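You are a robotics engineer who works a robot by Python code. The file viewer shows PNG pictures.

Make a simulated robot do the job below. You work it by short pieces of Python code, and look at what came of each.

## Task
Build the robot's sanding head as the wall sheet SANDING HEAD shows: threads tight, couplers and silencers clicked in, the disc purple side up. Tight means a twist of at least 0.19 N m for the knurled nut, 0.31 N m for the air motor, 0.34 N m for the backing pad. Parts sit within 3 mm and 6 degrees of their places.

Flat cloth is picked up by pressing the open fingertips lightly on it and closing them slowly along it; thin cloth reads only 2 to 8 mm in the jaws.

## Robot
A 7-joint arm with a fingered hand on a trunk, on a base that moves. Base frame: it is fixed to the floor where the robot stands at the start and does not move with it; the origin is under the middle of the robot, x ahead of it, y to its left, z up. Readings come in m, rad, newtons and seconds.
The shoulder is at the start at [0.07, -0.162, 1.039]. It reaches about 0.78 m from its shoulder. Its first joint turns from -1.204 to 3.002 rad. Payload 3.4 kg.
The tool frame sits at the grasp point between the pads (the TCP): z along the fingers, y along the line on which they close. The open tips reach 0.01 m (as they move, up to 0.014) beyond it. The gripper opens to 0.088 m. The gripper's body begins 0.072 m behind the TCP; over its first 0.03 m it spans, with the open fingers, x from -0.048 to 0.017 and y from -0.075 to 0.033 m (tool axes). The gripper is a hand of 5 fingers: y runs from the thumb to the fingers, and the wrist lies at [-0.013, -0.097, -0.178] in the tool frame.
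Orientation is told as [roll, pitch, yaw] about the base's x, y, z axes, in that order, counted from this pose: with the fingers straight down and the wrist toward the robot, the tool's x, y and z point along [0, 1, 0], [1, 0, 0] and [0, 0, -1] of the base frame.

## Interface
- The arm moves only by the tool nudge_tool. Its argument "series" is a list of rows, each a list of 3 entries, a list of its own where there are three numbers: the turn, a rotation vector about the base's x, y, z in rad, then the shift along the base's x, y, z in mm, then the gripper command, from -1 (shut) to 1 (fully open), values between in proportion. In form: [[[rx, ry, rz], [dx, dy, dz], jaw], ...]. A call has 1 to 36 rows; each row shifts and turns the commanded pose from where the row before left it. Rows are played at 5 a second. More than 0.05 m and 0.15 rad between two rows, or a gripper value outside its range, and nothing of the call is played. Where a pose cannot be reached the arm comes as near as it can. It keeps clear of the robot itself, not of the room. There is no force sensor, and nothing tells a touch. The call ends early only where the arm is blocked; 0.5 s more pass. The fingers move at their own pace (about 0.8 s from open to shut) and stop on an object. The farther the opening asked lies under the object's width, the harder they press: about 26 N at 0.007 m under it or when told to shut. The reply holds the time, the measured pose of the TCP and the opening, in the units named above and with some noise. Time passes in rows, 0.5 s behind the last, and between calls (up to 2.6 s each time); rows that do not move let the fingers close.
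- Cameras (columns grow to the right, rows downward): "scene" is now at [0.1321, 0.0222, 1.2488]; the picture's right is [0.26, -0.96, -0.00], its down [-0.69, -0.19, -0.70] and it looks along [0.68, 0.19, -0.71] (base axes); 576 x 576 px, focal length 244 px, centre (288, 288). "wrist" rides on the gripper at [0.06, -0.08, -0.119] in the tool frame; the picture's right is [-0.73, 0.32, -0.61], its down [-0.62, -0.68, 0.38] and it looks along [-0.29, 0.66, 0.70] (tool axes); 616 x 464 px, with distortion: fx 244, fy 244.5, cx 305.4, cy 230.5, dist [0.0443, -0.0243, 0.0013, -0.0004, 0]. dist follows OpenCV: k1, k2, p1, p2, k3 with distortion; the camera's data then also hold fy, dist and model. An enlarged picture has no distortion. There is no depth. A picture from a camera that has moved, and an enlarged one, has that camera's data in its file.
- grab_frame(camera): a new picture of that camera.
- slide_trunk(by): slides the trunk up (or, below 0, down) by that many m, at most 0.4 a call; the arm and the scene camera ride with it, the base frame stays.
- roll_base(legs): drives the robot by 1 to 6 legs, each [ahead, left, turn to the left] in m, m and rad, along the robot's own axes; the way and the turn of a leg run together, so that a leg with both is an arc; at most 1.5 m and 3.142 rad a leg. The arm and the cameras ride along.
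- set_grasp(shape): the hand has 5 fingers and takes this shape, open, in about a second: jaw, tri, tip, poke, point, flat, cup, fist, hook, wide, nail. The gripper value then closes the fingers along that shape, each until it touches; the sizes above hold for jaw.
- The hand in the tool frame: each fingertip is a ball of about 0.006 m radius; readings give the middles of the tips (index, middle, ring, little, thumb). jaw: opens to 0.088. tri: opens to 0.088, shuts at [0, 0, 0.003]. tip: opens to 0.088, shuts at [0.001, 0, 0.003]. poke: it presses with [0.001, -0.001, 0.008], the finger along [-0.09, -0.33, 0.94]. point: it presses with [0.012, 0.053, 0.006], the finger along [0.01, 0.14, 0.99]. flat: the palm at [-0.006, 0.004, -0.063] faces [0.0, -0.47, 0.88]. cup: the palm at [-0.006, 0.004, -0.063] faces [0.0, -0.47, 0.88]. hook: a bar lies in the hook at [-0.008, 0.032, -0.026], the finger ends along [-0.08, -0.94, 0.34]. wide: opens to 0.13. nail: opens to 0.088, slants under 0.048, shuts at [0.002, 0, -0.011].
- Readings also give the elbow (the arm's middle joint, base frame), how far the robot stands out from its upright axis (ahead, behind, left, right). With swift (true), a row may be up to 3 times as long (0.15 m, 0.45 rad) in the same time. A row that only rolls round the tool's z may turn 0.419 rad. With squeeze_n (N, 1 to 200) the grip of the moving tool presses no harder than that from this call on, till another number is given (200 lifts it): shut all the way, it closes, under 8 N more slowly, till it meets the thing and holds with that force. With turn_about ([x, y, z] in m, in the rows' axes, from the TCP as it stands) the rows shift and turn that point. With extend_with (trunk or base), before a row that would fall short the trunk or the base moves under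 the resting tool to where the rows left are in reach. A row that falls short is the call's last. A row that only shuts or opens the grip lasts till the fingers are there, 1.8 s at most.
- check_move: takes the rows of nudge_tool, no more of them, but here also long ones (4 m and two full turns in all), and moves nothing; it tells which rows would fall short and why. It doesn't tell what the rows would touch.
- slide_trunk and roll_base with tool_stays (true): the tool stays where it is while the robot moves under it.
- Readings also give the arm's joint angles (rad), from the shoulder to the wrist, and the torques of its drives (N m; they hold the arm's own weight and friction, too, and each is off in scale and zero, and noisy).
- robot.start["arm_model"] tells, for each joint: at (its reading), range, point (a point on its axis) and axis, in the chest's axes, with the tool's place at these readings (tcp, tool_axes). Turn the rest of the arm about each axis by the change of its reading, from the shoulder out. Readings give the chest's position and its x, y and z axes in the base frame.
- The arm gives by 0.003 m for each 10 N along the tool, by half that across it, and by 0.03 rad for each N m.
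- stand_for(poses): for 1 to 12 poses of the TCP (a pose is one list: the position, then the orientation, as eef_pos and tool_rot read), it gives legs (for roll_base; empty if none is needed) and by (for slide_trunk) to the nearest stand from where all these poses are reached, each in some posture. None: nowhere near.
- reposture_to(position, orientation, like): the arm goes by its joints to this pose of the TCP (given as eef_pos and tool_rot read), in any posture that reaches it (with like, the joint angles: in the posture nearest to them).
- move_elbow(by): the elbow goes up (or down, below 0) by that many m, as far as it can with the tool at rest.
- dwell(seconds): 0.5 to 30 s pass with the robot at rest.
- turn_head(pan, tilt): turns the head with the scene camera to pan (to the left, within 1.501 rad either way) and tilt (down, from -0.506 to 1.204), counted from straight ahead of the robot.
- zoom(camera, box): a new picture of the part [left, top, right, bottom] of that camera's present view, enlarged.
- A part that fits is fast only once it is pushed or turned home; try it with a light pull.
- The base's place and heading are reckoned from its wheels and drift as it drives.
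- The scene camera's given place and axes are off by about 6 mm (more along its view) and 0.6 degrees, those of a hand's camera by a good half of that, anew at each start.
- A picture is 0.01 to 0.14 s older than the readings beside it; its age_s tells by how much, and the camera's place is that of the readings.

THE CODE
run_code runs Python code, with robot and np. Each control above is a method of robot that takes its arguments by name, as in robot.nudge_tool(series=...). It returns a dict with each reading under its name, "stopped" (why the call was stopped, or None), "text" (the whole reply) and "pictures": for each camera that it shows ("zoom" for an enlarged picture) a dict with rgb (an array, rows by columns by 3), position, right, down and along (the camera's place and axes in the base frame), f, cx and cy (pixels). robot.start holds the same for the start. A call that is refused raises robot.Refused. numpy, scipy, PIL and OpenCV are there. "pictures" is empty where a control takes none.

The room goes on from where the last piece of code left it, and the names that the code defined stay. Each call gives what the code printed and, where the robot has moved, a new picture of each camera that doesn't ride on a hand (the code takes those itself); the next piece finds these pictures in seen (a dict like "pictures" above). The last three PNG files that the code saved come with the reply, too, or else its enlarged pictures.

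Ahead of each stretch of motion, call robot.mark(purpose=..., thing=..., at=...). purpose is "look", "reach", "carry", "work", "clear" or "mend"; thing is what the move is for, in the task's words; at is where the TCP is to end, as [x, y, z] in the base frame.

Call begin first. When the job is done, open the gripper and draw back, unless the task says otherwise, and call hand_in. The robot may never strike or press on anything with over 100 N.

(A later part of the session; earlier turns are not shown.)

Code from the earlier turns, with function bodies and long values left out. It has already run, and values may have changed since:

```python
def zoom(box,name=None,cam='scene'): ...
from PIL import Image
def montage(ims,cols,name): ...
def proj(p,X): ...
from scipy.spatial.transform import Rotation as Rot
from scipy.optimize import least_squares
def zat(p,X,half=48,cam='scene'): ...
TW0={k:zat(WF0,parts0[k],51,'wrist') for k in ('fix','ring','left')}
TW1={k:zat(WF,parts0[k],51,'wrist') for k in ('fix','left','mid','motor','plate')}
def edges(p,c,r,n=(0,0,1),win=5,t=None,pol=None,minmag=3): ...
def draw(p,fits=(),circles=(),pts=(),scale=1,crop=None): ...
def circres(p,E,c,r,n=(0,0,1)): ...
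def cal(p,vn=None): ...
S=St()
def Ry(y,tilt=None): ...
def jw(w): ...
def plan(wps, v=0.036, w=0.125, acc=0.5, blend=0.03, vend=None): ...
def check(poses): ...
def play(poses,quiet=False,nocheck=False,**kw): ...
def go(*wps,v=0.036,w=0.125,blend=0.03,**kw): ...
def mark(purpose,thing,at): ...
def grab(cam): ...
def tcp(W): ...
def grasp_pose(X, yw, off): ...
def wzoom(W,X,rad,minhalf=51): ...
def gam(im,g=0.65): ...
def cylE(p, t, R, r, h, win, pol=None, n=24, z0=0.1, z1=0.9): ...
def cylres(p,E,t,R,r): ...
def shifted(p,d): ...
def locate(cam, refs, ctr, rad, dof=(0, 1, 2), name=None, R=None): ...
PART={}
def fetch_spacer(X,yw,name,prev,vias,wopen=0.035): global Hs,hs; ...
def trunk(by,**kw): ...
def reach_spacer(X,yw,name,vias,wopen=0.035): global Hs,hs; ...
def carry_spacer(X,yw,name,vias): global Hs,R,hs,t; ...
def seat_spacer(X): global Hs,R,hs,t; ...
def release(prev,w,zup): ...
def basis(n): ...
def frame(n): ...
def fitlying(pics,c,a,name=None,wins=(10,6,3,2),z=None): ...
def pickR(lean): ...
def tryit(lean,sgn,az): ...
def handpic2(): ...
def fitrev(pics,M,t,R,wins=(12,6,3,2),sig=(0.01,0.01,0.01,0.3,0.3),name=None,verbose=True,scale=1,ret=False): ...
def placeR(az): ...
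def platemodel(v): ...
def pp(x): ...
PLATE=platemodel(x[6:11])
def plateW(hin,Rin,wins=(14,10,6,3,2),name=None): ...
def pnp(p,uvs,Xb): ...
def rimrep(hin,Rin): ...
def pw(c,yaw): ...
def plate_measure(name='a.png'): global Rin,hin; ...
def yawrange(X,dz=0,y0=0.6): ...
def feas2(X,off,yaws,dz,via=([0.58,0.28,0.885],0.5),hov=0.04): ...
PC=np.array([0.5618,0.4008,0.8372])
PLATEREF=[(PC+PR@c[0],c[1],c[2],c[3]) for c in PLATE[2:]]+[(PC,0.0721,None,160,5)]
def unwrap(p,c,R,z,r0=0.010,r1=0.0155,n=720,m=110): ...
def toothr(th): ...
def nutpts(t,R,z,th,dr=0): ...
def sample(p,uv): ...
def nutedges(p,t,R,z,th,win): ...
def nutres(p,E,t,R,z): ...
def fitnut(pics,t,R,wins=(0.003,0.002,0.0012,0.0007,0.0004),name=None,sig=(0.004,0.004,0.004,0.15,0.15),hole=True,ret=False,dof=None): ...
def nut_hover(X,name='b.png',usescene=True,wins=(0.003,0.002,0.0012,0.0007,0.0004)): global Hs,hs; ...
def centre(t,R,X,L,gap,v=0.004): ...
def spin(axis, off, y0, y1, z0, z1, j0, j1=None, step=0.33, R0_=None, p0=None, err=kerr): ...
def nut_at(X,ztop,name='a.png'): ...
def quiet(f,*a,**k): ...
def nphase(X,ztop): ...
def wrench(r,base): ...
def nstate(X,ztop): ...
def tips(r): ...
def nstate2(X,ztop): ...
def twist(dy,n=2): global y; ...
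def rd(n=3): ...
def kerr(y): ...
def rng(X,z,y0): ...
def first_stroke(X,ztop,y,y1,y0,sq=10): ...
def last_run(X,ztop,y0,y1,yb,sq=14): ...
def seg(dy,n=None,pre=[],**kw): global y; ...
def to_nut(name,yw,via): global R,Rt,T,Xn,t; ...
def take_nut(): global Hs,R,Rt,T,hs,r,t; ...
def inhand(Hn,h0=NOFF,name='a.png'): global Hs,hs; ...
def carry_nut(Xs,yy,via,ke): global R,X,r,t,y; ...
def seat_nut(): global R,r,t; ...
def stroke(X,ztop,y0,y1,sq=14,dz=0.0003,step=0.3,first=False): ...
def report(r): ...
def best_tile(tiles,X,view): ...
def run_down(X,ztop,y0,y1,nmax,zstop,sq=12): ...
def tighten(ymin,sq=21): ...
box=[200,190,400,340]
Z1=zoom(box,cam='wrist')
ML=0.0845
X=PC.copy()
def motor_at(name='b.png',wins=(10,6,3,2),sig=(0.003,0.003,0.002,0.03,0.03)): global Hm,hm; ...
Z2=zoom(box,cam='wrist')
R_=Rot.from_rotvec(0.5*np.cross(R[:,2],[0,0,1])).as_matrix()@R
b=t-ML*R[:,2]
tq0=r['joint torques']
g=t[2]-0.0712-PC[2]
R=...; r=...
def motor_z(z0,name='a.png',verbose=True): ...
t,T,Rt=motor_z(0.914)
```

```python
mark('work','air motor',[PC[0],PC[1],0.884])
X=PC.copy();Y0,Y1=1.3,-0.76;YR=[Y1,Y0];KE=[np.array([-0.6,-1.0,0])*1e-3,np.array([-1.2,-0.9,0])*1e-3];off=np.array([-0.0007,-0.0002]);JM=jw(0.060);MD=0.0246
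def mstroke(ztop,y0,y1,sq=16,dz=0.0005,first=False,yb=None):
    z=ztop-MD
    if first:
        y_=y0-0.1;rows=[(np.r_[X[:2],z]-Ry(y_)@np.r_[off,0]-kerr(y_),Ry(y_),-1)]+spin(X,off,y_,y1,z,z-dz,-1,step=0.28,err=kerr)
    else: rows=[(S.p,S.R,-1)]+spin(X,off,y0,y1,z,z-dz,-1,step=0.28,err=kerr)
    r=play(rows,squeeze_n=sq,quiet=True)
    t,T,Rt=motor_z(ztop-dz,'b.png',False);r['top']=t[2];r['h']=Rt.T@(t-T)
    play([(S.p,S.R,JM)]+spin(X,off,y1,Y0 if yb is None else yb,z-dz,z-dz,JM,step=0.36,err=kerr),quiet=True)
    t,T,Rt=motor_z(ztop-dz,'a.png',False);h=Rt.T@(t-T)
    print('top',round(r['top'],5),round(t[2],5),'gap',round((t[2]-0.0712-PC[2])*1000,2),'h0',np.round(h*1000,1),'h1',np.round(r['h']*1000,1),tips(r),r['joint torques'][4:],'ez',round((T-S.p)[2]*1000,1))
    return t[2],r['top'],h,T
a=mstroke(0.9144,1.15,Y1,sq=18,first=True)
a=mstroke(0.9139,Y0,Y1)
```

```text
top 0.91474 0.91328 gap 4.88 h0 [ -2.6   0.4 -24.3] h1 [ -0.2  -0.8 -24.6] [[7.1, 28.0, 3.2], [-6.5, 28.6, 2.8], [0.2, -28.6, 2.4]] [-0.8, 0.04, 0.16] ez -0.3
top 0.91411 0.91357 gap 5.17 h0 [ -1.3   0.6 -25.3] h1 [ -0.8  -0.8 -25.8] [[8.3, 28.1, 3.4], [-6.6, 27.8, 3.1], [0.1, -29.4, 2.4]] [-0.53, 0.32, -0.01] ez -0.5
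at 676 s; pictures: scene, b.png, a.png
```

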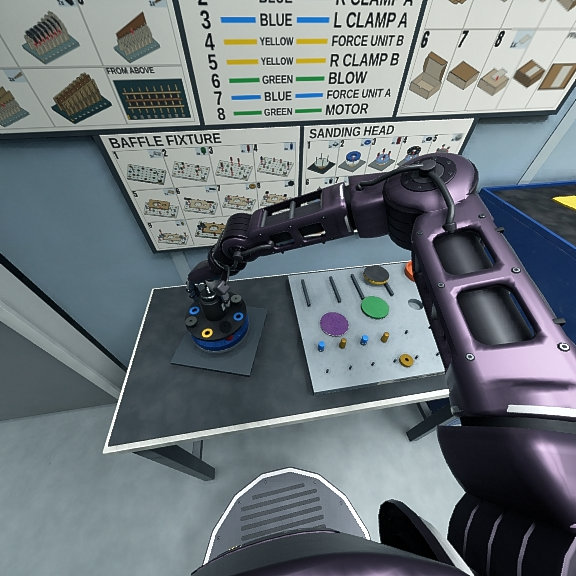

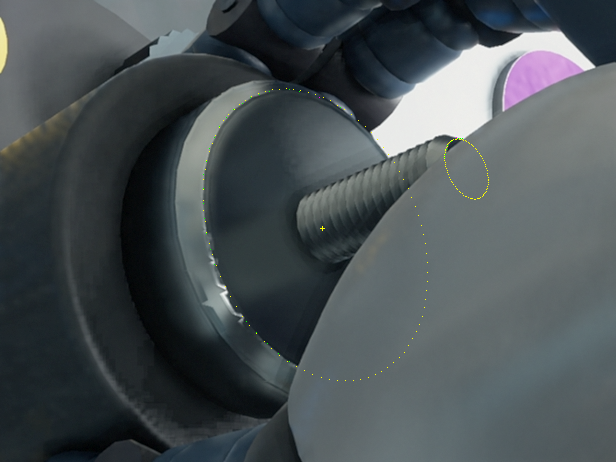

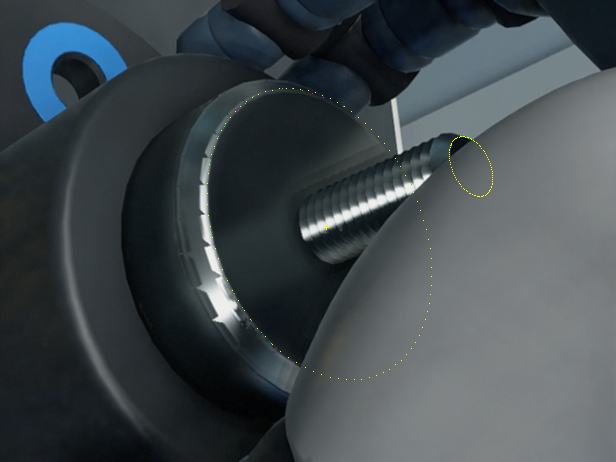

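```python
def motor_zs(z0,name='a.png'):
    SF,dS=locate('scene',PLATEREF,PC,0.075,dof=(0,1));t=np.r_[PC[:2],z0]
    pS=shifted(cal(zat(SF,t-[0,0,0.045],36)),dS)
    out=[]
    for M in ([('c',-0.0712,0.026,None,'near')],[('c',0.0,0.016,None,'near')]):
        t1,R1=fitrev([pS],M,t,np.eye(3),wins=(6,4,3,2),sig=(0.00003,0.00003,0.003,0.0001,0.0001),verbose=False);out.append(t1[2])
    im=gam(draw(pS,circles=[(np.r_[PC[:2],out[0]-0.0712],0.026,np.array([0,0,1.])),(np.r_[PC[:2],out[1]],0.016,np.array([0,0,1.]))],scale=1.7),0.55);im.save(name)
    return out,pS
o,pS=motor_zs(0.9135);print(o)
```

```text
[np.float64(0.9120009066995001), np.float64(0.913533186191795)]
at 676 s; pictures: a.png
```

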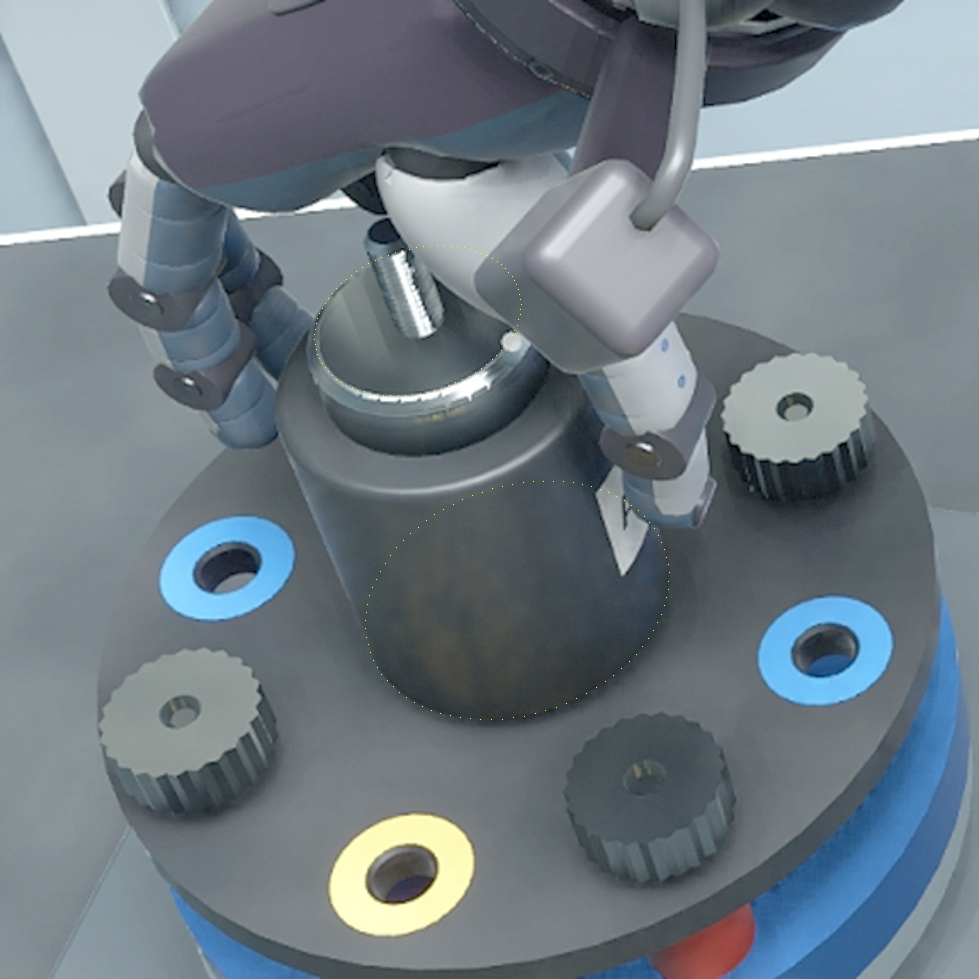

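```python
def motor_zs(z0,name='c.png'):
    SF,dS=locate('scene',PLATEREF,PC,0.075,dof=(0,1));t=np.r_[PC[:2],z0]
    pS=shifted(cal(zat(SF,t-[0,0,0.035],36)),dS)
    out=[]
    for M in ([('c',0.0,0.016,None,'near')],[('c',0.0206,0.003,None,'all')]):
        t1,R1=fitrev([pS],M,t,np.eye(3),wins=(6,4,3,2),sig=(0.0002,0.0002,0.003,0.0001,0.0001),verbose=False);out.append(t1[2])
    im=gam(draw(pS,circles=[(np.r_[PC[:2],out[1]+0.0206],0.003,np.array([0,0,1.])),(np.r_[PC[:2],out[0]],0.016,np.array([0,0,1.]))],scale=1.5),0.55);im.save(name)
    return np.round(out,5),pS
print(motor_zs(0.9135)[0])
est=0.9135;NS=2
for k in range(8):
    zt,zt1,h,T=mstroke(est,Y0,Y1);NS+=1;pred=est-0.00049
    o,pS=motor_zs(pred);print('   n',NS,'scene',o,'pred',round(pred,5))
    m=np.median([zt,zt1,o[0],o[1],pred]);est=0.5*(pred+m)
    d=-S.R@(h-np.r_[off,0]);d[2]=(T-S.p)[2]+0.0004
    if np.abs(d).max()<0.0035:S.p=S.p+np.where(np.abs(d)>0.0012,0.6*d,0)
    if m-pred>0.0006 or est-0.0712-PC[2]<0.0012:break
print(est,est-0.0712-PC[2])
```

```text
[0.9135 0.9135]
top 0.91268 0.91316 gap 4.76 h0 [ -1.4   0.5 -25.9] h1 [ -1.3  -1.1 -26.2] [[8.2, 27.7, 3.5], [-7.7, 26.6, 2.2], [-1.1, -29.6, 2.2]] [-0.19, 0.29, 0.07] ez -1.1
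   n 3 scene [0.9131 0.913 ] pred 0.91301
top 0.91272 0.91275 gap 4.35 h0 [ -0.7   0.4 -25.9] h1 [ -0.5  -1.  -26.5] [[7.3, 27.4, 4.2], [-8.2, 28.1, 2.5], [-0.6, -30.2, 3.5]] [-0.74, 0.45, 0.04] ez -1.1
   n 4 scene [0.9126 0.9125] pred 0.91254
top 0.9121 0.91226 gap 3.86 h0 [ -0.5   0.6 -26.5] h1 [ -0.6  -1.5 -26.5] [[7.9, 26.9, 2.7], [-7.8, 27.5, 3.1], [-0.7, -29.7, 2.4]] [-0.61, -0.07, 0.11] ez -1.7
   n 5 scene [0.9121 0.912 ] pred 0.91209
top 0.91202 0.91174 gap 3.34 h0 [ -0.6  -0.2 -25.9] h1 [ -0.7  -1.2 -26.7] [[8.8, 27.8, 3.1], [-6.6, 28.1, 3.9], [-1.3, -30.3, 3.2]] [-0.95, 0.55, 0.22] ez -1.1
   n 6 scene [0.9116 0.9116] pred 0.9116
top 0.91179 0.91114 gap 2.74 h0 [ -0.2   0.5 -26.5] h1 [ -0.1  -1.7 -26.9] [[6.1, 27.7, 4.0], [-6.9, 27.4, 3.3], [-0.2, -29.8, 1.4]] [-1.05, 0.42, 0.26] ez -1.9
   n 7 scene [0.9112 0.911 ] pred 0.91114
top 0.91124 0.91079 gap 2.39 h0 [ -0.2   0.2 -25.9] h1 [  0.2  -1.9 -26.8] [[8.1, 28.1, 2.9], [-7.4, 27.3, 3.3], [-2.3, -29.4, 3.1]] [-1.45, 0.07, 0.44] ez -1.1
   n 8 scene [0.9107 0.9106] pred 0.91065
top 0.91087 0.91034 gap 1.94 h0 [ -0.1  -0.2 -25.9] h1 [ -0.2  -1.6 -26.9] [[7.0, 27.8, 2.5], [-7.7, 26.6, 3.6], [-1.1, -29.4, 2.8]] [-0.96, 0.13, 0.28] ez -1.2
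   n 9 scene [0.9102 0.9101] pred 0.9102
top 0.91022 0.91007 gap 1.67 h0 [  0.5  -0.4 -26.2] h1 [  5.1  -6.6 -28.1] [[9.7, 21.5, 3.2], [-6.8, 19.6, 2.8], [-18.7, -16.0, -1.5]] [-1.73, -2.56, 0.84] ez -1.2
   n 10 scene [0.9101 0.91  ] pred 0.90971
0.9098908873477448 0.0014908873477447182
at 722 s; pictures: scene, b.png, a.png, c.png
```

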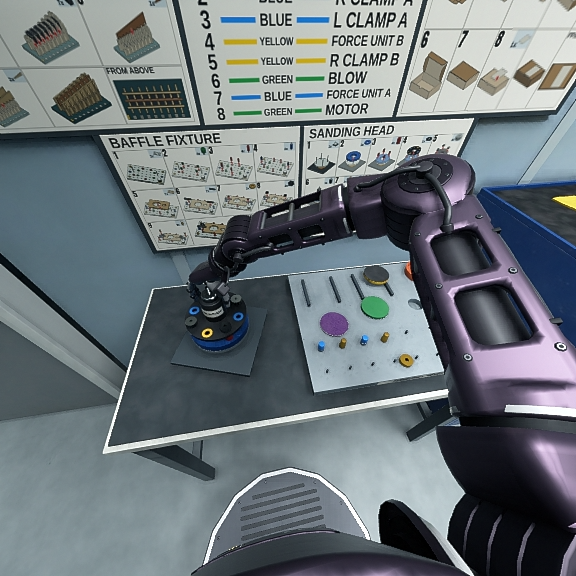

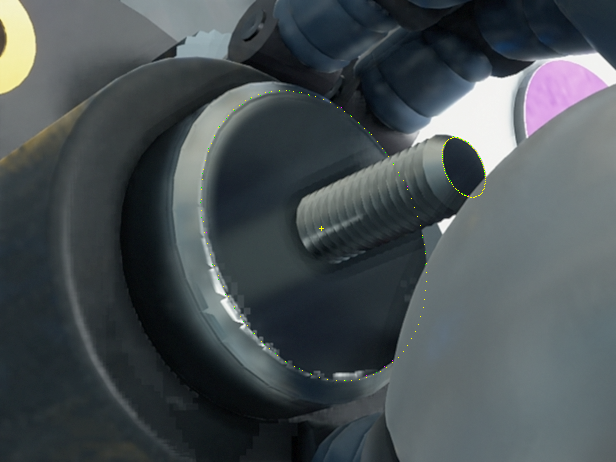

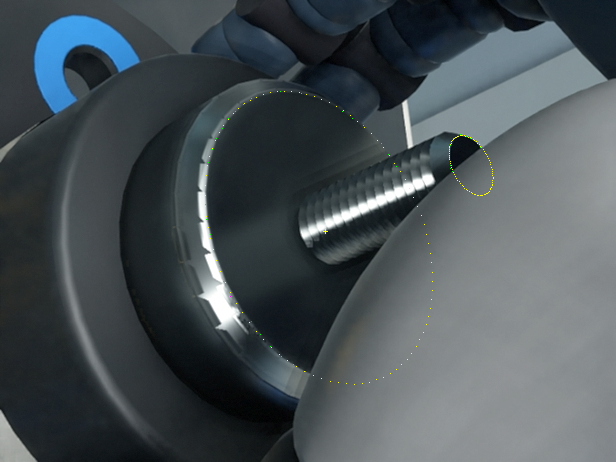

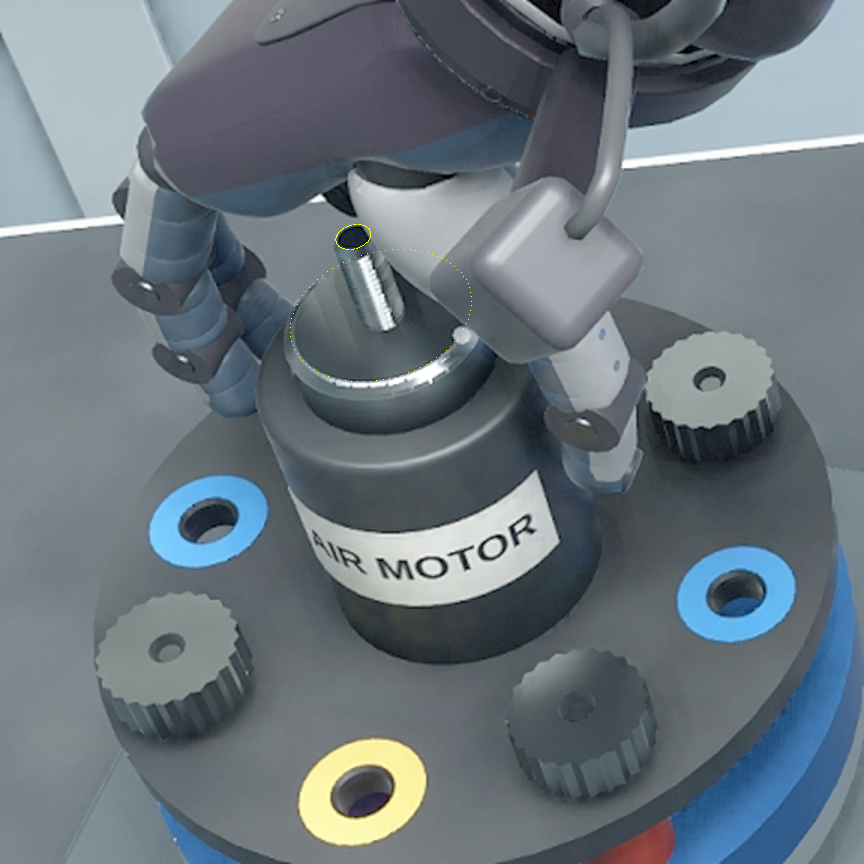

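```python
ends=[l for l in S.log[-20:] if l['tool_rot'][2]<-0.5];b_=np.mean([l['joint torques'] for l in ends[1:4]],0)
for l in ends:print(wrench(l,b_),l['joint torques'])
from scipy.ndimage import map_coordinates
def label_angle(ztop=0.910,cam='scene',name=None):
    SF,dS=locate('scene',PLATEREF,PC,0.075,dof=(0,1));t=np.r_[PC[:2],ztop]
    p=shifted(cal(zat(SF,t-[0,0,0.045],28)),dS);v=p['position']-t;az=np.arctan2(v[1],v[0])
    a=az+np.radians(np.arange(-80,80,0.25));zs=ztop-np.arange(0.025,0.070,0.00025)
    A,Z=np.meshgrid(a,zs);P3=np.stack([PC[0]+0.0262*np.cos(A),PC[1]+0.0262*np.sin(A),Z],-1).reshape(-1,3);uv=proj(p,P3)
    g=map_coordinates(p['rgb'].mean(2),[uv[:,1],uv[:,0]],order=1).reshape(A.shape)
    if name:Image.fromarray(np.clip(g*1.2,0,255).astype(np.uint8)).resize((1280,360)).save(name)
    return g,np.degrees(a)
g0,a0=label_angle(name='a.png');print(a0[0],a0[-1])
```

```text
(array([ 2.6,  0.2, -0.5]), np.float64(0.07)) [10.45, 3.63, 2.45, -4.9, -0.8, 0.04, 0.16]
(array([ 0. , -0.4, -1. ]), np.float64(-0.05)) [9.62, 4.01, 3.39, -3.51, -0.53, 0.32, -0.01]
(array([-0.6, -1.4,  0.4]), np.float64(0.08)) [8.76, 2.4, 3.24, -3.05, -0.19, 0.29, 0.07]
(array([0.6, 1.8, 0.6]), np.float64(-0.03)) [9.66, 3.52, 1.79, -3.58, -0.74, 0.45, 0.04]
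(array([ 2.1, -0.4,  0.8]), np.float64(0.04)) [9.73, 3.02, 2.6, -4.01, -0.61, -0.07, 0.11]
(array([ 1.6,  2. , -1.1]), np.float64(0.14)) [10.27, 3.97, 2.08, -4.66, -0.95, 0.55, 0.22]
(array([ 2.6,  2.4, -0.8]), np.float64(0.16)) [10.58, 4.49, 1.88, -5.05, -1.05, 0.42, 0.26]
(array([ 5.8,  2.7, -0.9]), np.float64(0.27)) [11.12, 4.6, 1.93, -6.1, -1.45, 0.07, 0.44]
(array([ 3.3,  1.2, -0.1]), np.float64(0.18)) [10.26, 3.72, 2.22, -4.89, -0.96, 0.13, 0.28]
(array([ 16.9, -10.1,  -4.3]), np.float64(0.49)) [12.65, -0.09, 7.96, -9.33, -1.73, -2.56, 0.84]
-231.3697717283753 -71.6197717283753
at 722 s; pictures: a.png
```

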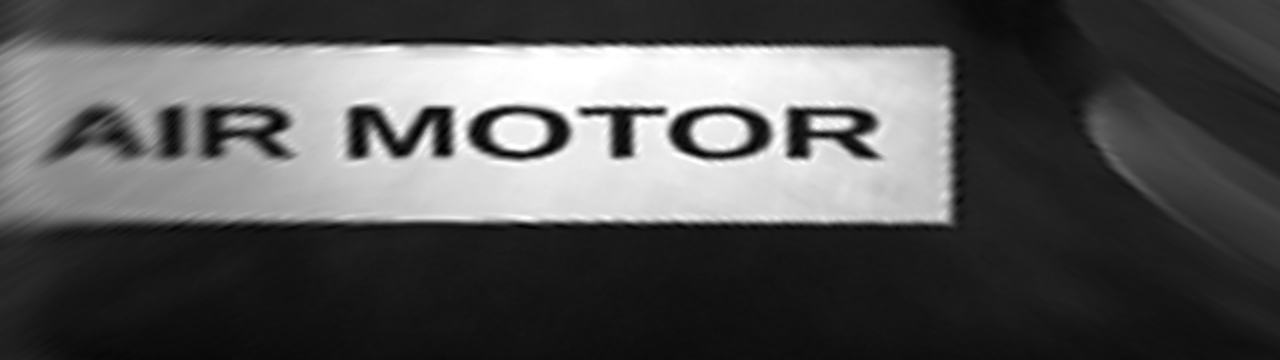

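```python
def label_shift(g,g0,cols=(120,380)):
    ref=g0[28:84,cols[0]:cols[1]].astype(np.float32);img=g[20:92].astype(np.float32)
    import cv2
    m=cv2.matchTemplate(img,ref,cv2.TM_CCOEFF_NORMED);i,j=np.unravel_index(m.argmax(),m.shape);return round((j-cols[0])*0.25,2),round(float(m.max()),2)
y=Y0;off=np.array([-0.0012,-0.0002]);base=S.last['joint torques']
P=np.r_[X[:2],S.p[2]]-Ry(y)@np.r_[off,0]-kerr(y)
r=play([(P,S.R,-1)],squeeze_n=26,quiet=True);print(tips(r),wrench(r,base),label_shift(label_angle()[0],g0))
def mseg(dy):
    global y
    y+=dy;r=play([(np.r_[X[:2],S.p[2]]-Ry(y)@np.r_[off,0]-kerr(y),Ry(y),-1)],quiet=True)
    g,a=label_angle(name='a.png');print(round(y,2),r['tool_rot'][2],tips(r),r['joint torques'][4:],wrench(r,base),label_shift(g,g0));return r
r=mseg(-0.12);r=mseg(-0.12)
```

```text
[[7.2, 29.4, 2.7], [-7.4, 28.6, 3.2], [0.0, -31.5, 3.5]] (array([-0.2, -1.2,  1.1]), np.float64(-0.02)) (np.float64(0.0), 0.99)
1.18 1.184 [[8.4, 28.5, 3.4], [-6.8, 27.6, 2.7], [-3.2, -28.3, 2.8]] [-0.2, -0.23, 0.07] (array([-1.8, -0.6, -0.5]), np.float64(0.14)) (np.float64(0.0), 0.99)
1.06 1.068 [[8.8, 26.1, 2.8], [-6.8, 27.6, 2.7], [-5.1, -27.8, 2.5]] [-0.12, 0.23, 0.33] (array([-3. , -0.6, -0.2]), np.float64(0.51)) (np.float64(-1.5), 0.99)
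at 724 s; pictures: scene, a.png
```

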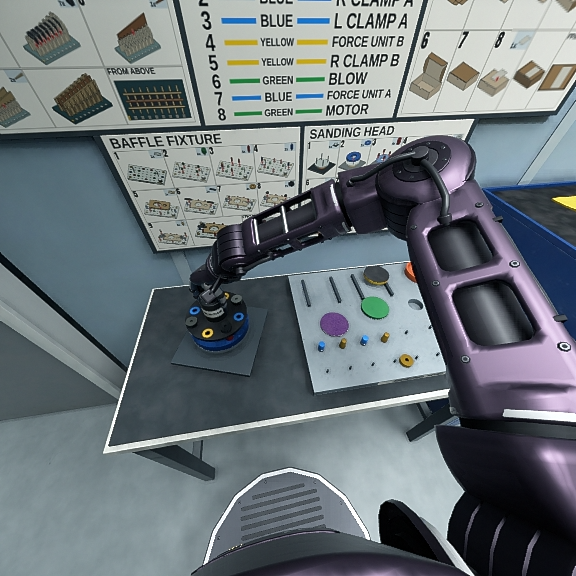

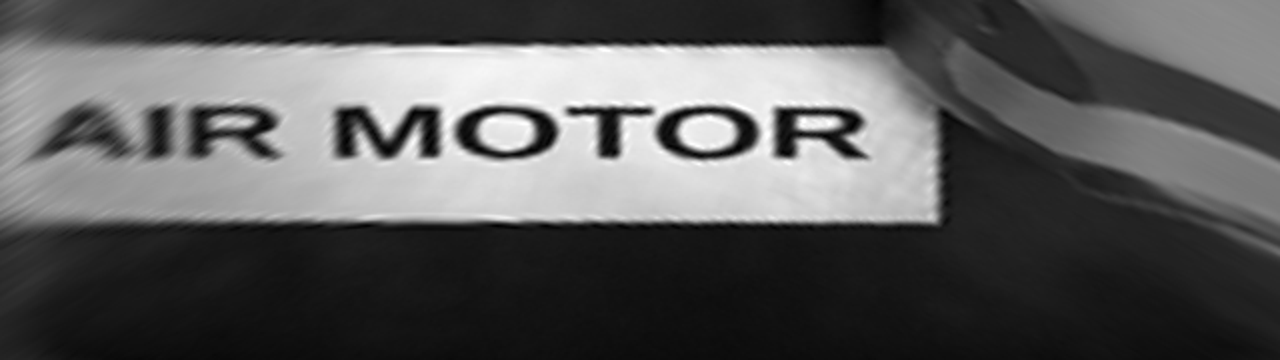

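```python
r=mseg(-0.11)
if r['fingertips'][4][0]>-0.008: r=mseg(-0.11)
```

```text
0.95 0.959 [[8.1, 27.2, 2.9], [-6.8, 27.6, 2.7], [-3.5, -28.9, 2.7]] [-0.23, 0.1, 0.55] (array([-2.6,  3.3,  1.1]), np.float64(0.72)) (np.float64(-9.75), 0.99)
0.84 0.854 [[8.1, 27.2, 2.9], [-6.8, 27.6, 2.7], [-2.4, -28.9, 3.1]] [-0.26, 0.22, 0.73] (array([-2.2,  4.7,  2.1]), np.float64(0.89)) (np.float64(-14.75), 0.99)
at 726 s; pictures: scene, a.png
```

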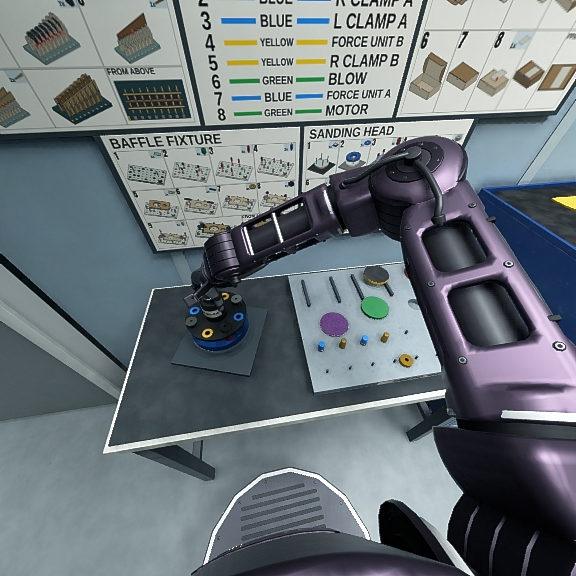

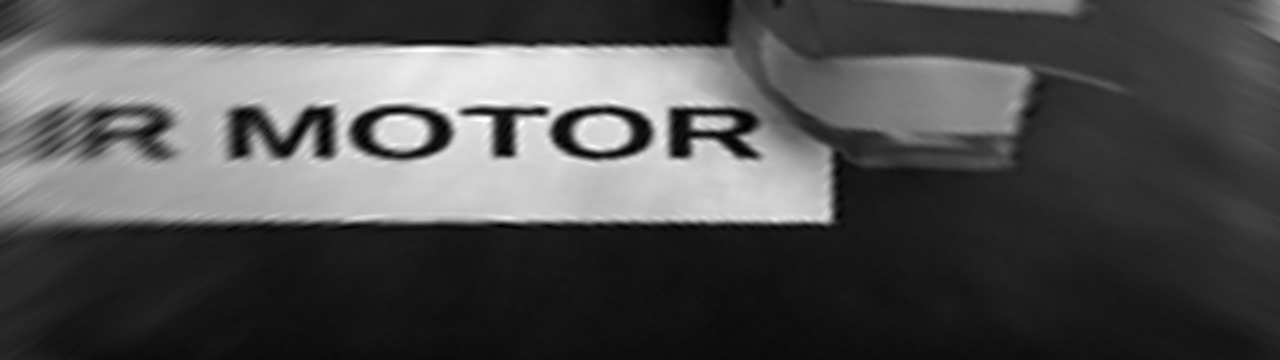

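```python
rA=r
release('air motor',0.066,0.96);r0=S.last;print(wrench(rA,r0['joint torques']),rA['tool_rot'],r0['tool_rot'],label_shift(label_angle()[0],g0))
print(PLATE);PORT={k:PC+0.055*np.array([np.cos(np.radians(a)),np.sin(np.radians(a)),0]) for k,a in (('BL',83.25),('YN',173.25),('BR',263.25),('YF',353.25))}
print(PLATEREF)
def RL(yw,lean): return Ry(yw)@Rot.from_rotvec([0,-np.radians(lean),0]).as_matrix()
def fe(wps):
    c=check(plan(wps,v=0.045));return 'ok' if c is None else c.split('(row')[1].split(':')[1].split(';')[0][:24]
up=np.r_[S.p[:2],0.96]
for k,ys,ls in (('BL',(-0.1,0.2,0.4),(0,15,25)),('YN',(1.3,1.45,1.6,1.8),(0,15,25,35)),('BR',(-0.3,-0.1,0.2),(0,-15)),('YF',(1.0,1.15,1.3,1.45),(0,-15,-25))):
    for l in ls:print(k,'lean',l,[(y_,fe([(up,),(PORT[k]+[0,0,0.10],RL(y_,l)),(PORT[k]+[0,0,0.02],)])) for y_ in ys])
```

```text
(array([-0.3,  3.6,  0.7]), np.float64(0.91)) [0.004, -0.004, 0.854] [0.003, -0.005, 0.834] (np.float64(-14.75), 0.98)
[(array([0., 0., 0.]), np.float64(0.07208010614204563), (1, 1, 1), 140), (array([0., 0., 0.]), np.float64(0.020795306241884796), None, 60), (array([0.055 , 0.    , 0.0006]), np.float64(0.011498467671760793), (0, -1, -1), 48), (array([0.    , 0.055 , 0.0006]), np.float64(0.011498467671760793), (-1, -1, 0), 48), (array([-0.055 ,  0.    ,  0.0006]), np.float64(0.011498467671760793), (0, -1, -1), 48), (array([-0.    , -0.055 ,  0.0006]), np.float64(0.011498467671760793), (-1, -1, 0), 48)]
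[(array([0.5683, 0.4554, 0.8378]), np.float64(0.011498467671760793), (0, -1, -1), 48), (array([0.5072, 0.4073, 0.8378]), np.float64(0.011498467671760793), (-1, -1, 0), 48), (array([0.5553, 0.3462, 0.8378]), np.float64(0.011498467671760793), (0, -1, -1), 48), (array([0.6164, 0.3943, 0.8378]), np.float64(0.011498467671760793), (-1, -1, 0), 48), (array([0.5618, 0.4008, 0.8372]), 0.0721, None, 160, 5)]
BL lean 0 [(-0.1, 'ok'), (0.2, 'ok'), (0.4, 'ok')]
BL lean 15 [(-0.1, 'ok'), (0.2, 'ok'), (0.4, 'ok')]
BL lean 25 [(-0.1, ' joint 2, 6 at its end ('), (0.2, 'ok'), (0.4, 'ok')]
YN lean 0 [(1.3, 'ok'), (1.45, 'ok'), (1.6, ' joint 7 at its end (1 i'), (1.8, ' joint 7 at its end (1 i')]
YN lean 15 [(1.3, 'ok'), (1.45, 'ok'), (1.6, 'ok'), (1.8, ' joint 7 at its end (1 i')]
YN lean 25 [(1.3, 'ok'), (1.45, 'ok'), (1.6, 'ok'), (1.8, 'ok')]
YN lean 35 [(1.3, 'ok'), (1.45, 'ok'), (1.6, 'ok'), (1.8, 'ok')]
BR lean 0 [(-0.3, 'ok'), (-0.1, 'ok'), (0.2, 'ok')]
BR lean -15 [(-0.3, 'ok'), (-0.1, 'ok'), (0.2, 'ok')]
YF lean 0 [(1.0, 'ok'), (1.15, 'ok'), (1.3, ' joint 7 at its end (1 i'), (1.45, ' joint 7 at its end (1 i')]
YF lean -15 [(1.0, 'ok'), (1.15, ' joint 7 at its end (1 i'), (1.3, ' joint 7 at its end (1 i'), (1.45, ' joint 7 at its end (1 i')]
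YF lean -25 [(1.0, ' joint 7 at its end (1 i'), (1.15, ' joint 7 at its end (1 i'), (1.3, ' joint 7 at its end (1 i'), (1.45, ' joint 7 at its end (1 i')]
at 727 s; pictures: scene, 2406_zoom.png, 2407_zoom.png
```

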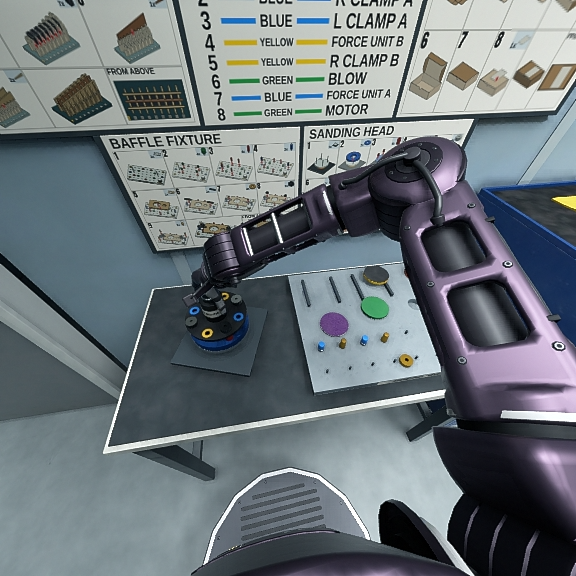

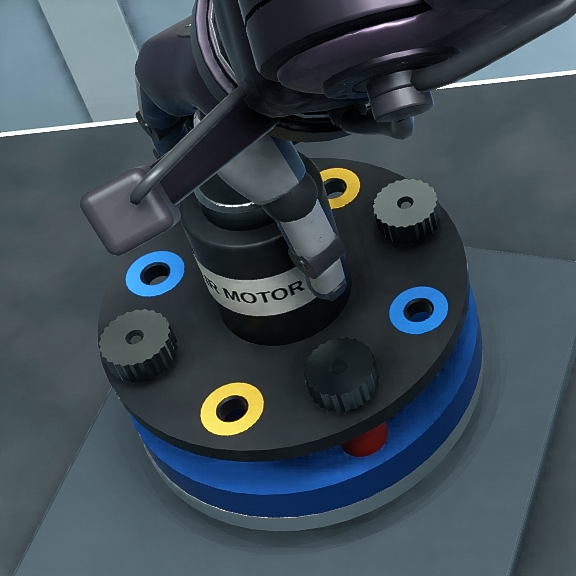

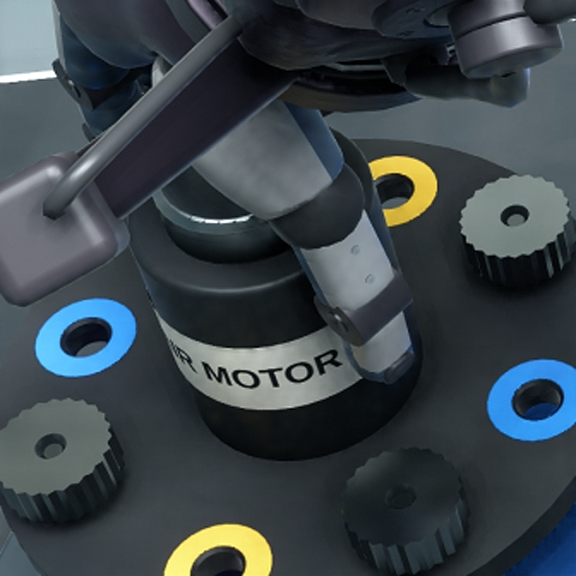

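```python
for l in S.log:
    if 636<l['clock']<646 or 404<l['clock']<420:print(l['clock'],l['tool_rot'][2],l['joint torques'][6],end=' | ')
print({k:np.round(v,4) for k,v in PART.items() if k[0] in 'cs'})
SF=grab('scene');ims=[];VP={}
for k in ('c2','s1'):
    Xp=np.array(PART[k]);p=cal(zat(SF,Xp-[0,0,0.012],12));VP[k]=[p];ims.append(gam(Image.fromarray(p['rgb']),0.8))
    for tl,v in ((TW0,'W0'),(TW1,'W1')):
        o=best_tile(tl,Xp-[0,0,0.012],v)
        if o:
            m,c,uv=o[0];VP[k].append(c);kk=c['f']/np.linalg.norm(c['position']-Xp)*0.022
            ims.append(gam(Image.fromarray(c['rgb']).crop((int(uv[0]-kk),int(uv[1]-kk),int(uv[0]+kk),int(uv[1]+kk))).resize((576,576),Image.LANCZOS),0.8))
montage(ims,3,'a.png')
```

```text
404.1 1.21 0.02 | 405.4 1.208 -0.02 | 406.6 0.791 -0.12 | 407.7 0.372 0.07 | 408.8 0.073 0.11 | 409.9 -0.127 0.07 | 410.7 -0.327 0.25 | 411.6 -0.49 0.18 | 412.4 -0.667 0.32 | 413.8 -0.672 0.0 | 415.2 0.588 -0.08 | 416.8 0.583 0.14 | 417.6 0.368 0.29 | 418.5 0.149 0.15 | 638.0 1.09 0.05 | 639.1 1.089 0.01 | 640.0 0.874 0.0 | 640.8 0.652 0.17 | 641.6 0.434 0.28 | 642.4 0.219 0.32 | 643.1 -0.001 0.4 | 643.9 -0.223 0.66 | 645.4 -0.226 -0.08 | {'c1': array([0.5237, 0.1457, 0.7825]), 's1': array([0.5341, 0.0919, 0.785 ]), 'c2': array([0.5442, 0.038 , 0.7841]), 's2': array([ 0.5549, -0.0159,  0.7861]), 'spindle': array([ 0.6771, -0.1344,  0.851 ]), 'collar': array([ 0.6757, -0.1342,  0.8311])}
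at 727 s; pictures: a.png
```

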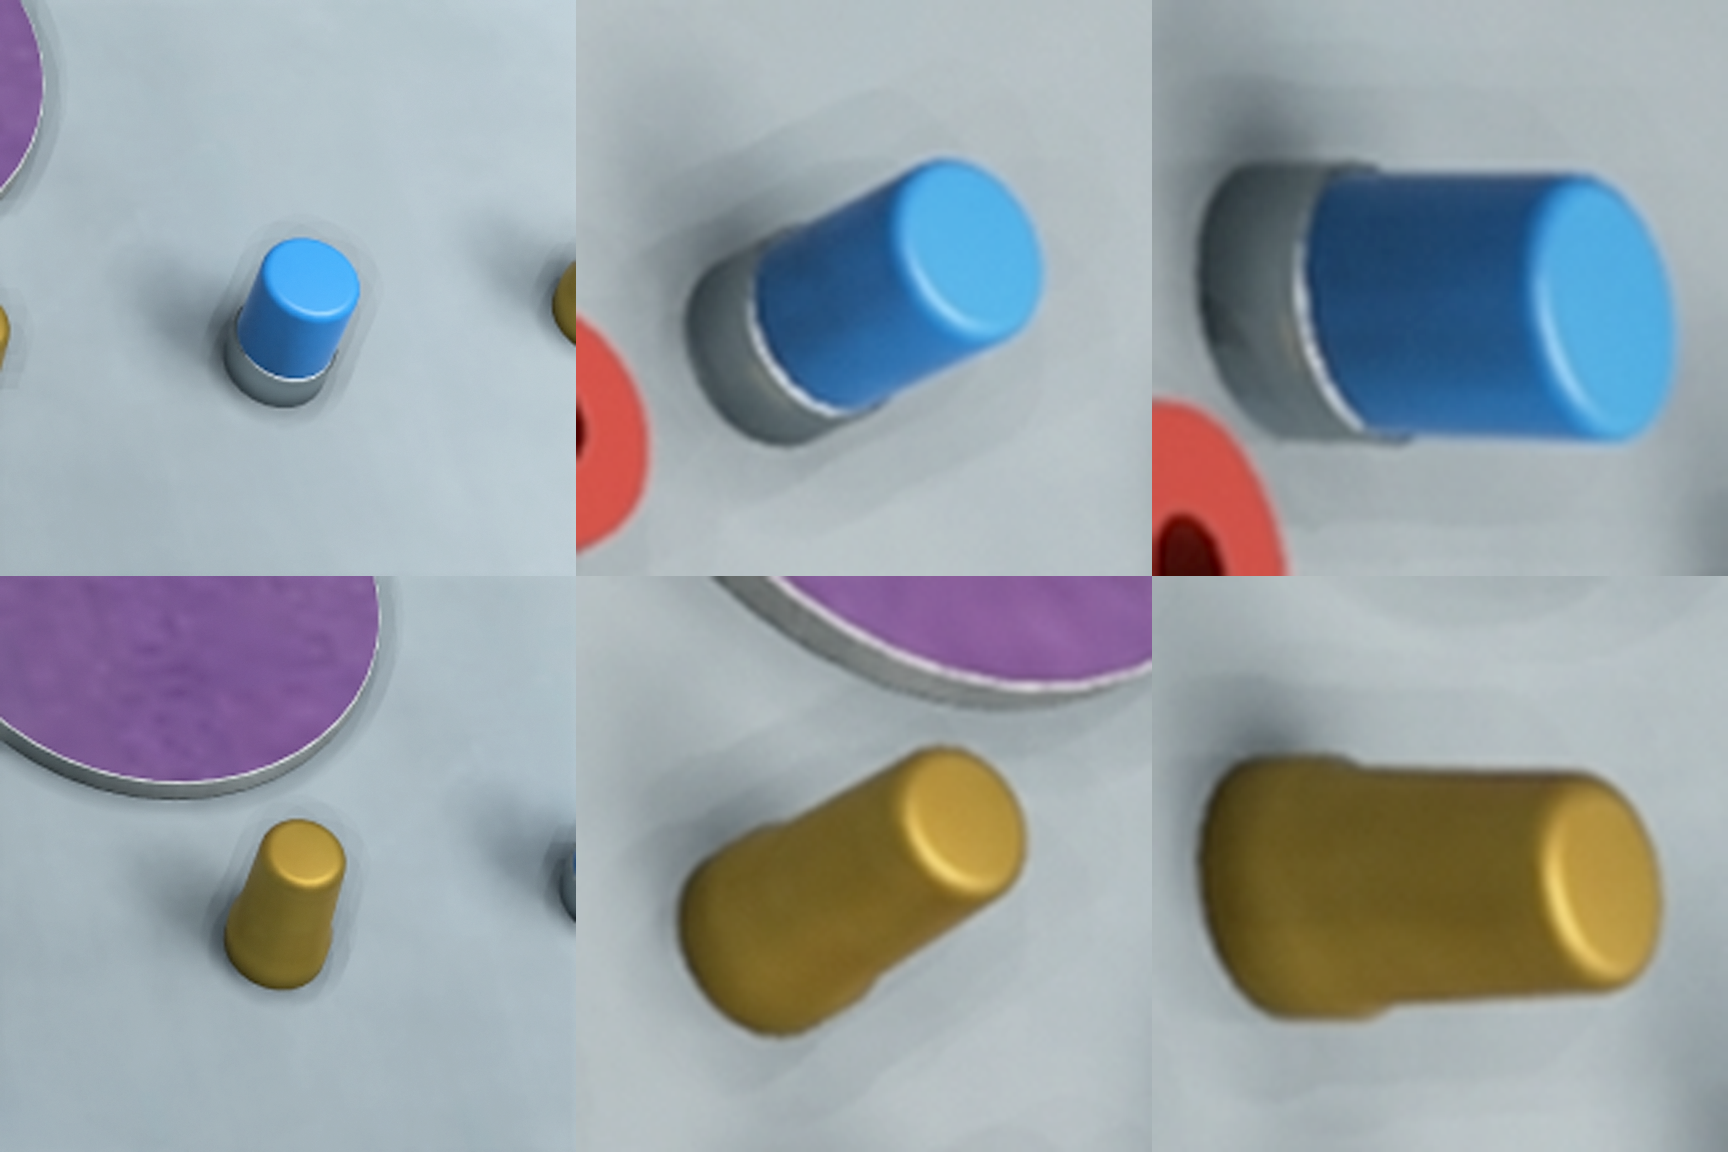

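```python
MC=[('c',-0.0004,0.0074,None,'far'),('s',-0.002,0.014,0.0078,None),('c',-0.0245,0.0086,None,'near')]
POFF=np.array([0.0002,-0.0005,-0.005])
Xp=np.array([0.5442,0.038,0.7837]);yw=0.1
G,Rg=grasp_pose(Xp,yw,POFF);E0=np.array([-0.0005,-0.001,-0.001])
wps=[(np.array([S.p[0]+0.004,S.p[1]-0.004,0.945]),),([0.57,0.28,0.935],0.55),(G-E0+[0,0.02,0.085],Rg,jw(0.05)),(G-E0+[0,0,0.035],)]
print(check(plan(wps+[(G-E0,)],v=0.042)))
mark('reach','coupler',G)
r=go(*wps,v=0.044,blend=0.02)
r=robot.set_grasp(shape='tip');S.j=1;S.last=r
W=grab('wrist');T,Rt=tcp(W);pW=wzoom(W,Xp-[0,0,0.012],0.02);SF=grab('scene');pS=cal(zat(SF,Xp-[0,0,0.012],12))
t,R=fitrev([pW],MC,Xp,np.eye(3),wins=(20,10,5,3),sig=(0.004,0.004,0.001,0.003,0.003),name='a.png',scale=1.6);print(np.round(Rt.T@(t-T)*1000,1))
```

```text
None
t 730.9 pos [0.5462 0.0382 0.8152] rot [0.004, -0.001, 0.096] w 0.0498 | err mm [ 1.  -0.7  0.5] mrad [ 4. -1. -4.] stopped None
   q [1.726, 1.333, -2.199, 2.304, -2.578, 1.026, -1.662] tq [5.27, -2.44, 5.52, 1.19, -0.4, 0.01, -0.05] chest z 1.0988
  fit t [0.5481 0.0356 0.7781] axis deg [ 3.19 -1.94 57.17] rms 0.55 n 118 / 127
[-2.7  1.3 37.7]
at 732 s; pictures: scene, a.png
```

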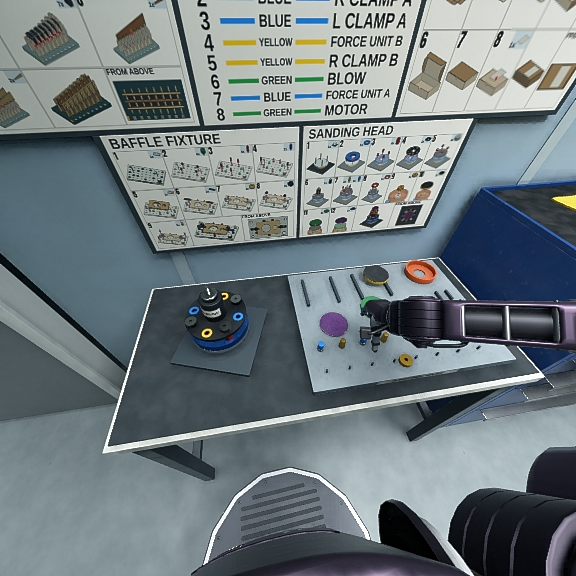

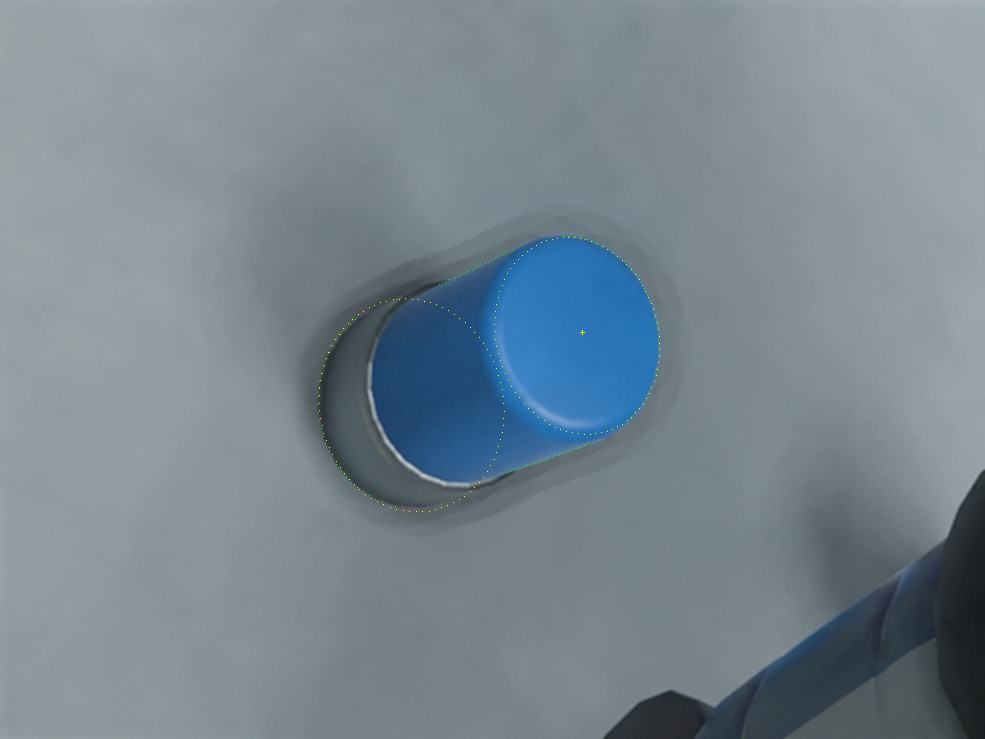

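```python
def fitshape(pics,M,xy,zb,fixz,wins=(16,8,4,2.5),name=None):
    # M: entries with z above the base plane zb; radii and (unfixed) heights are fitted, the axis is upright
    M=[list(m) for m in M];xy=[np.array(xy,float) for p in pics];U=np.array([0,0,1.]);I3=np.eye(3)
    for w in wins:
        obs=[]
        for ip,p in enumerate(pics):
            for im_,m in enumerate(M):
                c=np.r_[xy[ip],zb+m[1]];v=p['position']-c;k=p['f']/np.linalg.norm(v);ww=max(2,w*min(1,k/8000))
                if m[0]=='c':
                    a,b,_=basis(U);az=np.arctan2(v@b,v@a);tt={'all':np.linspace(0,2*np.pi,64,endpoint=False),'near':az+np.linspace(-1.4,1.4,40),'far':az+np.pi+np.linspace(-1.4,1.4,40)}[m[4]]
                    E=edges(p,c,m[2],U,ww,tt,m[3],2.5)
                else:E=cylE(p,c,I3,m[3],m[2],ww,m[4])
                if len(E):obs.append((ip,im_,E))
        n=len(pics)
        def unpack(x):
            out=[]
            for i,m in enumerate(M):
                m=list(m);m[2 if m[0]=='c' else 3]+=x[2*n+2*i]
                if m[0]=='c' and i not in fixz:m[1]+=x[2*n+2*i+1]
                out.append(m)
            return [xy[i]+x[2*i:2*i+2] for i in range(n)],out
        def f(x):
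            q,MM_=unpack(x);o=[]
            for ip,i,E in obs:
                m=MM_[i];c=np.r_[q[ip],zb+m[1]];o.append(circres(pics[ip],E,c,m[2],U) if m[0]=='c' else cylres(pics[ip],E,c,I3,m[3]))
            return np.concatenate(o+[x/0.002])
        s=least_squares(f,np.zeros(2*n+2*len(M)),loss='cauchy',f_scale=max(0.7,w/5),x_scale=1e-3);xy,M=unpack(s.x)
    print('rms',np.sqrt(np.mean(np.minimum(s.fun**2,4))).round(2),[np.round(q,4) for q in xy]);print([[round(float(a),5) if isinstance(a,float) else a for a in m] for m in M])
    if name:montage([gam(draw(p,[dict(E=E,Eo=E[:0],uv=E[0]) for j,i,E in obs if j==ip],circles=[(np.r_[xy[ip],zb+m[1]],m[2],U) for m in M if m[0]=='c'],scale=1.3),0.8) for ip,p in enumerate(pics)],2,name)
    return xy,[tuple(m) for m in M]
M0=[('c',0.0,0.0082,None,'near'),('c',0.0245,0.0072,None,'far'),('s',0.022,0.012,0.0075,None),('c',0.008,0.0076,None,'near')]
xy,MC0=fitshape([pW]+VP['c2'],M0,[0.5442,0.038],0.7587,[0],name='a.png')
```

```text
rms 0.38 [array([0.5442, 0.0381]), array([0.5437, 0.0378]), array([0.5441, 0.0376]), array([0.5439, 0.0377])]
[['c', 0.0, 0.00796, None, 'near'], ['c', 0.02518, 0.00734, None, 'far'], ['s', 0.022, 0.012, 0.00742, None], ['c', 0.0086, 0.00766, None, 'near']]
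at 732 s; pictures: a.png
```

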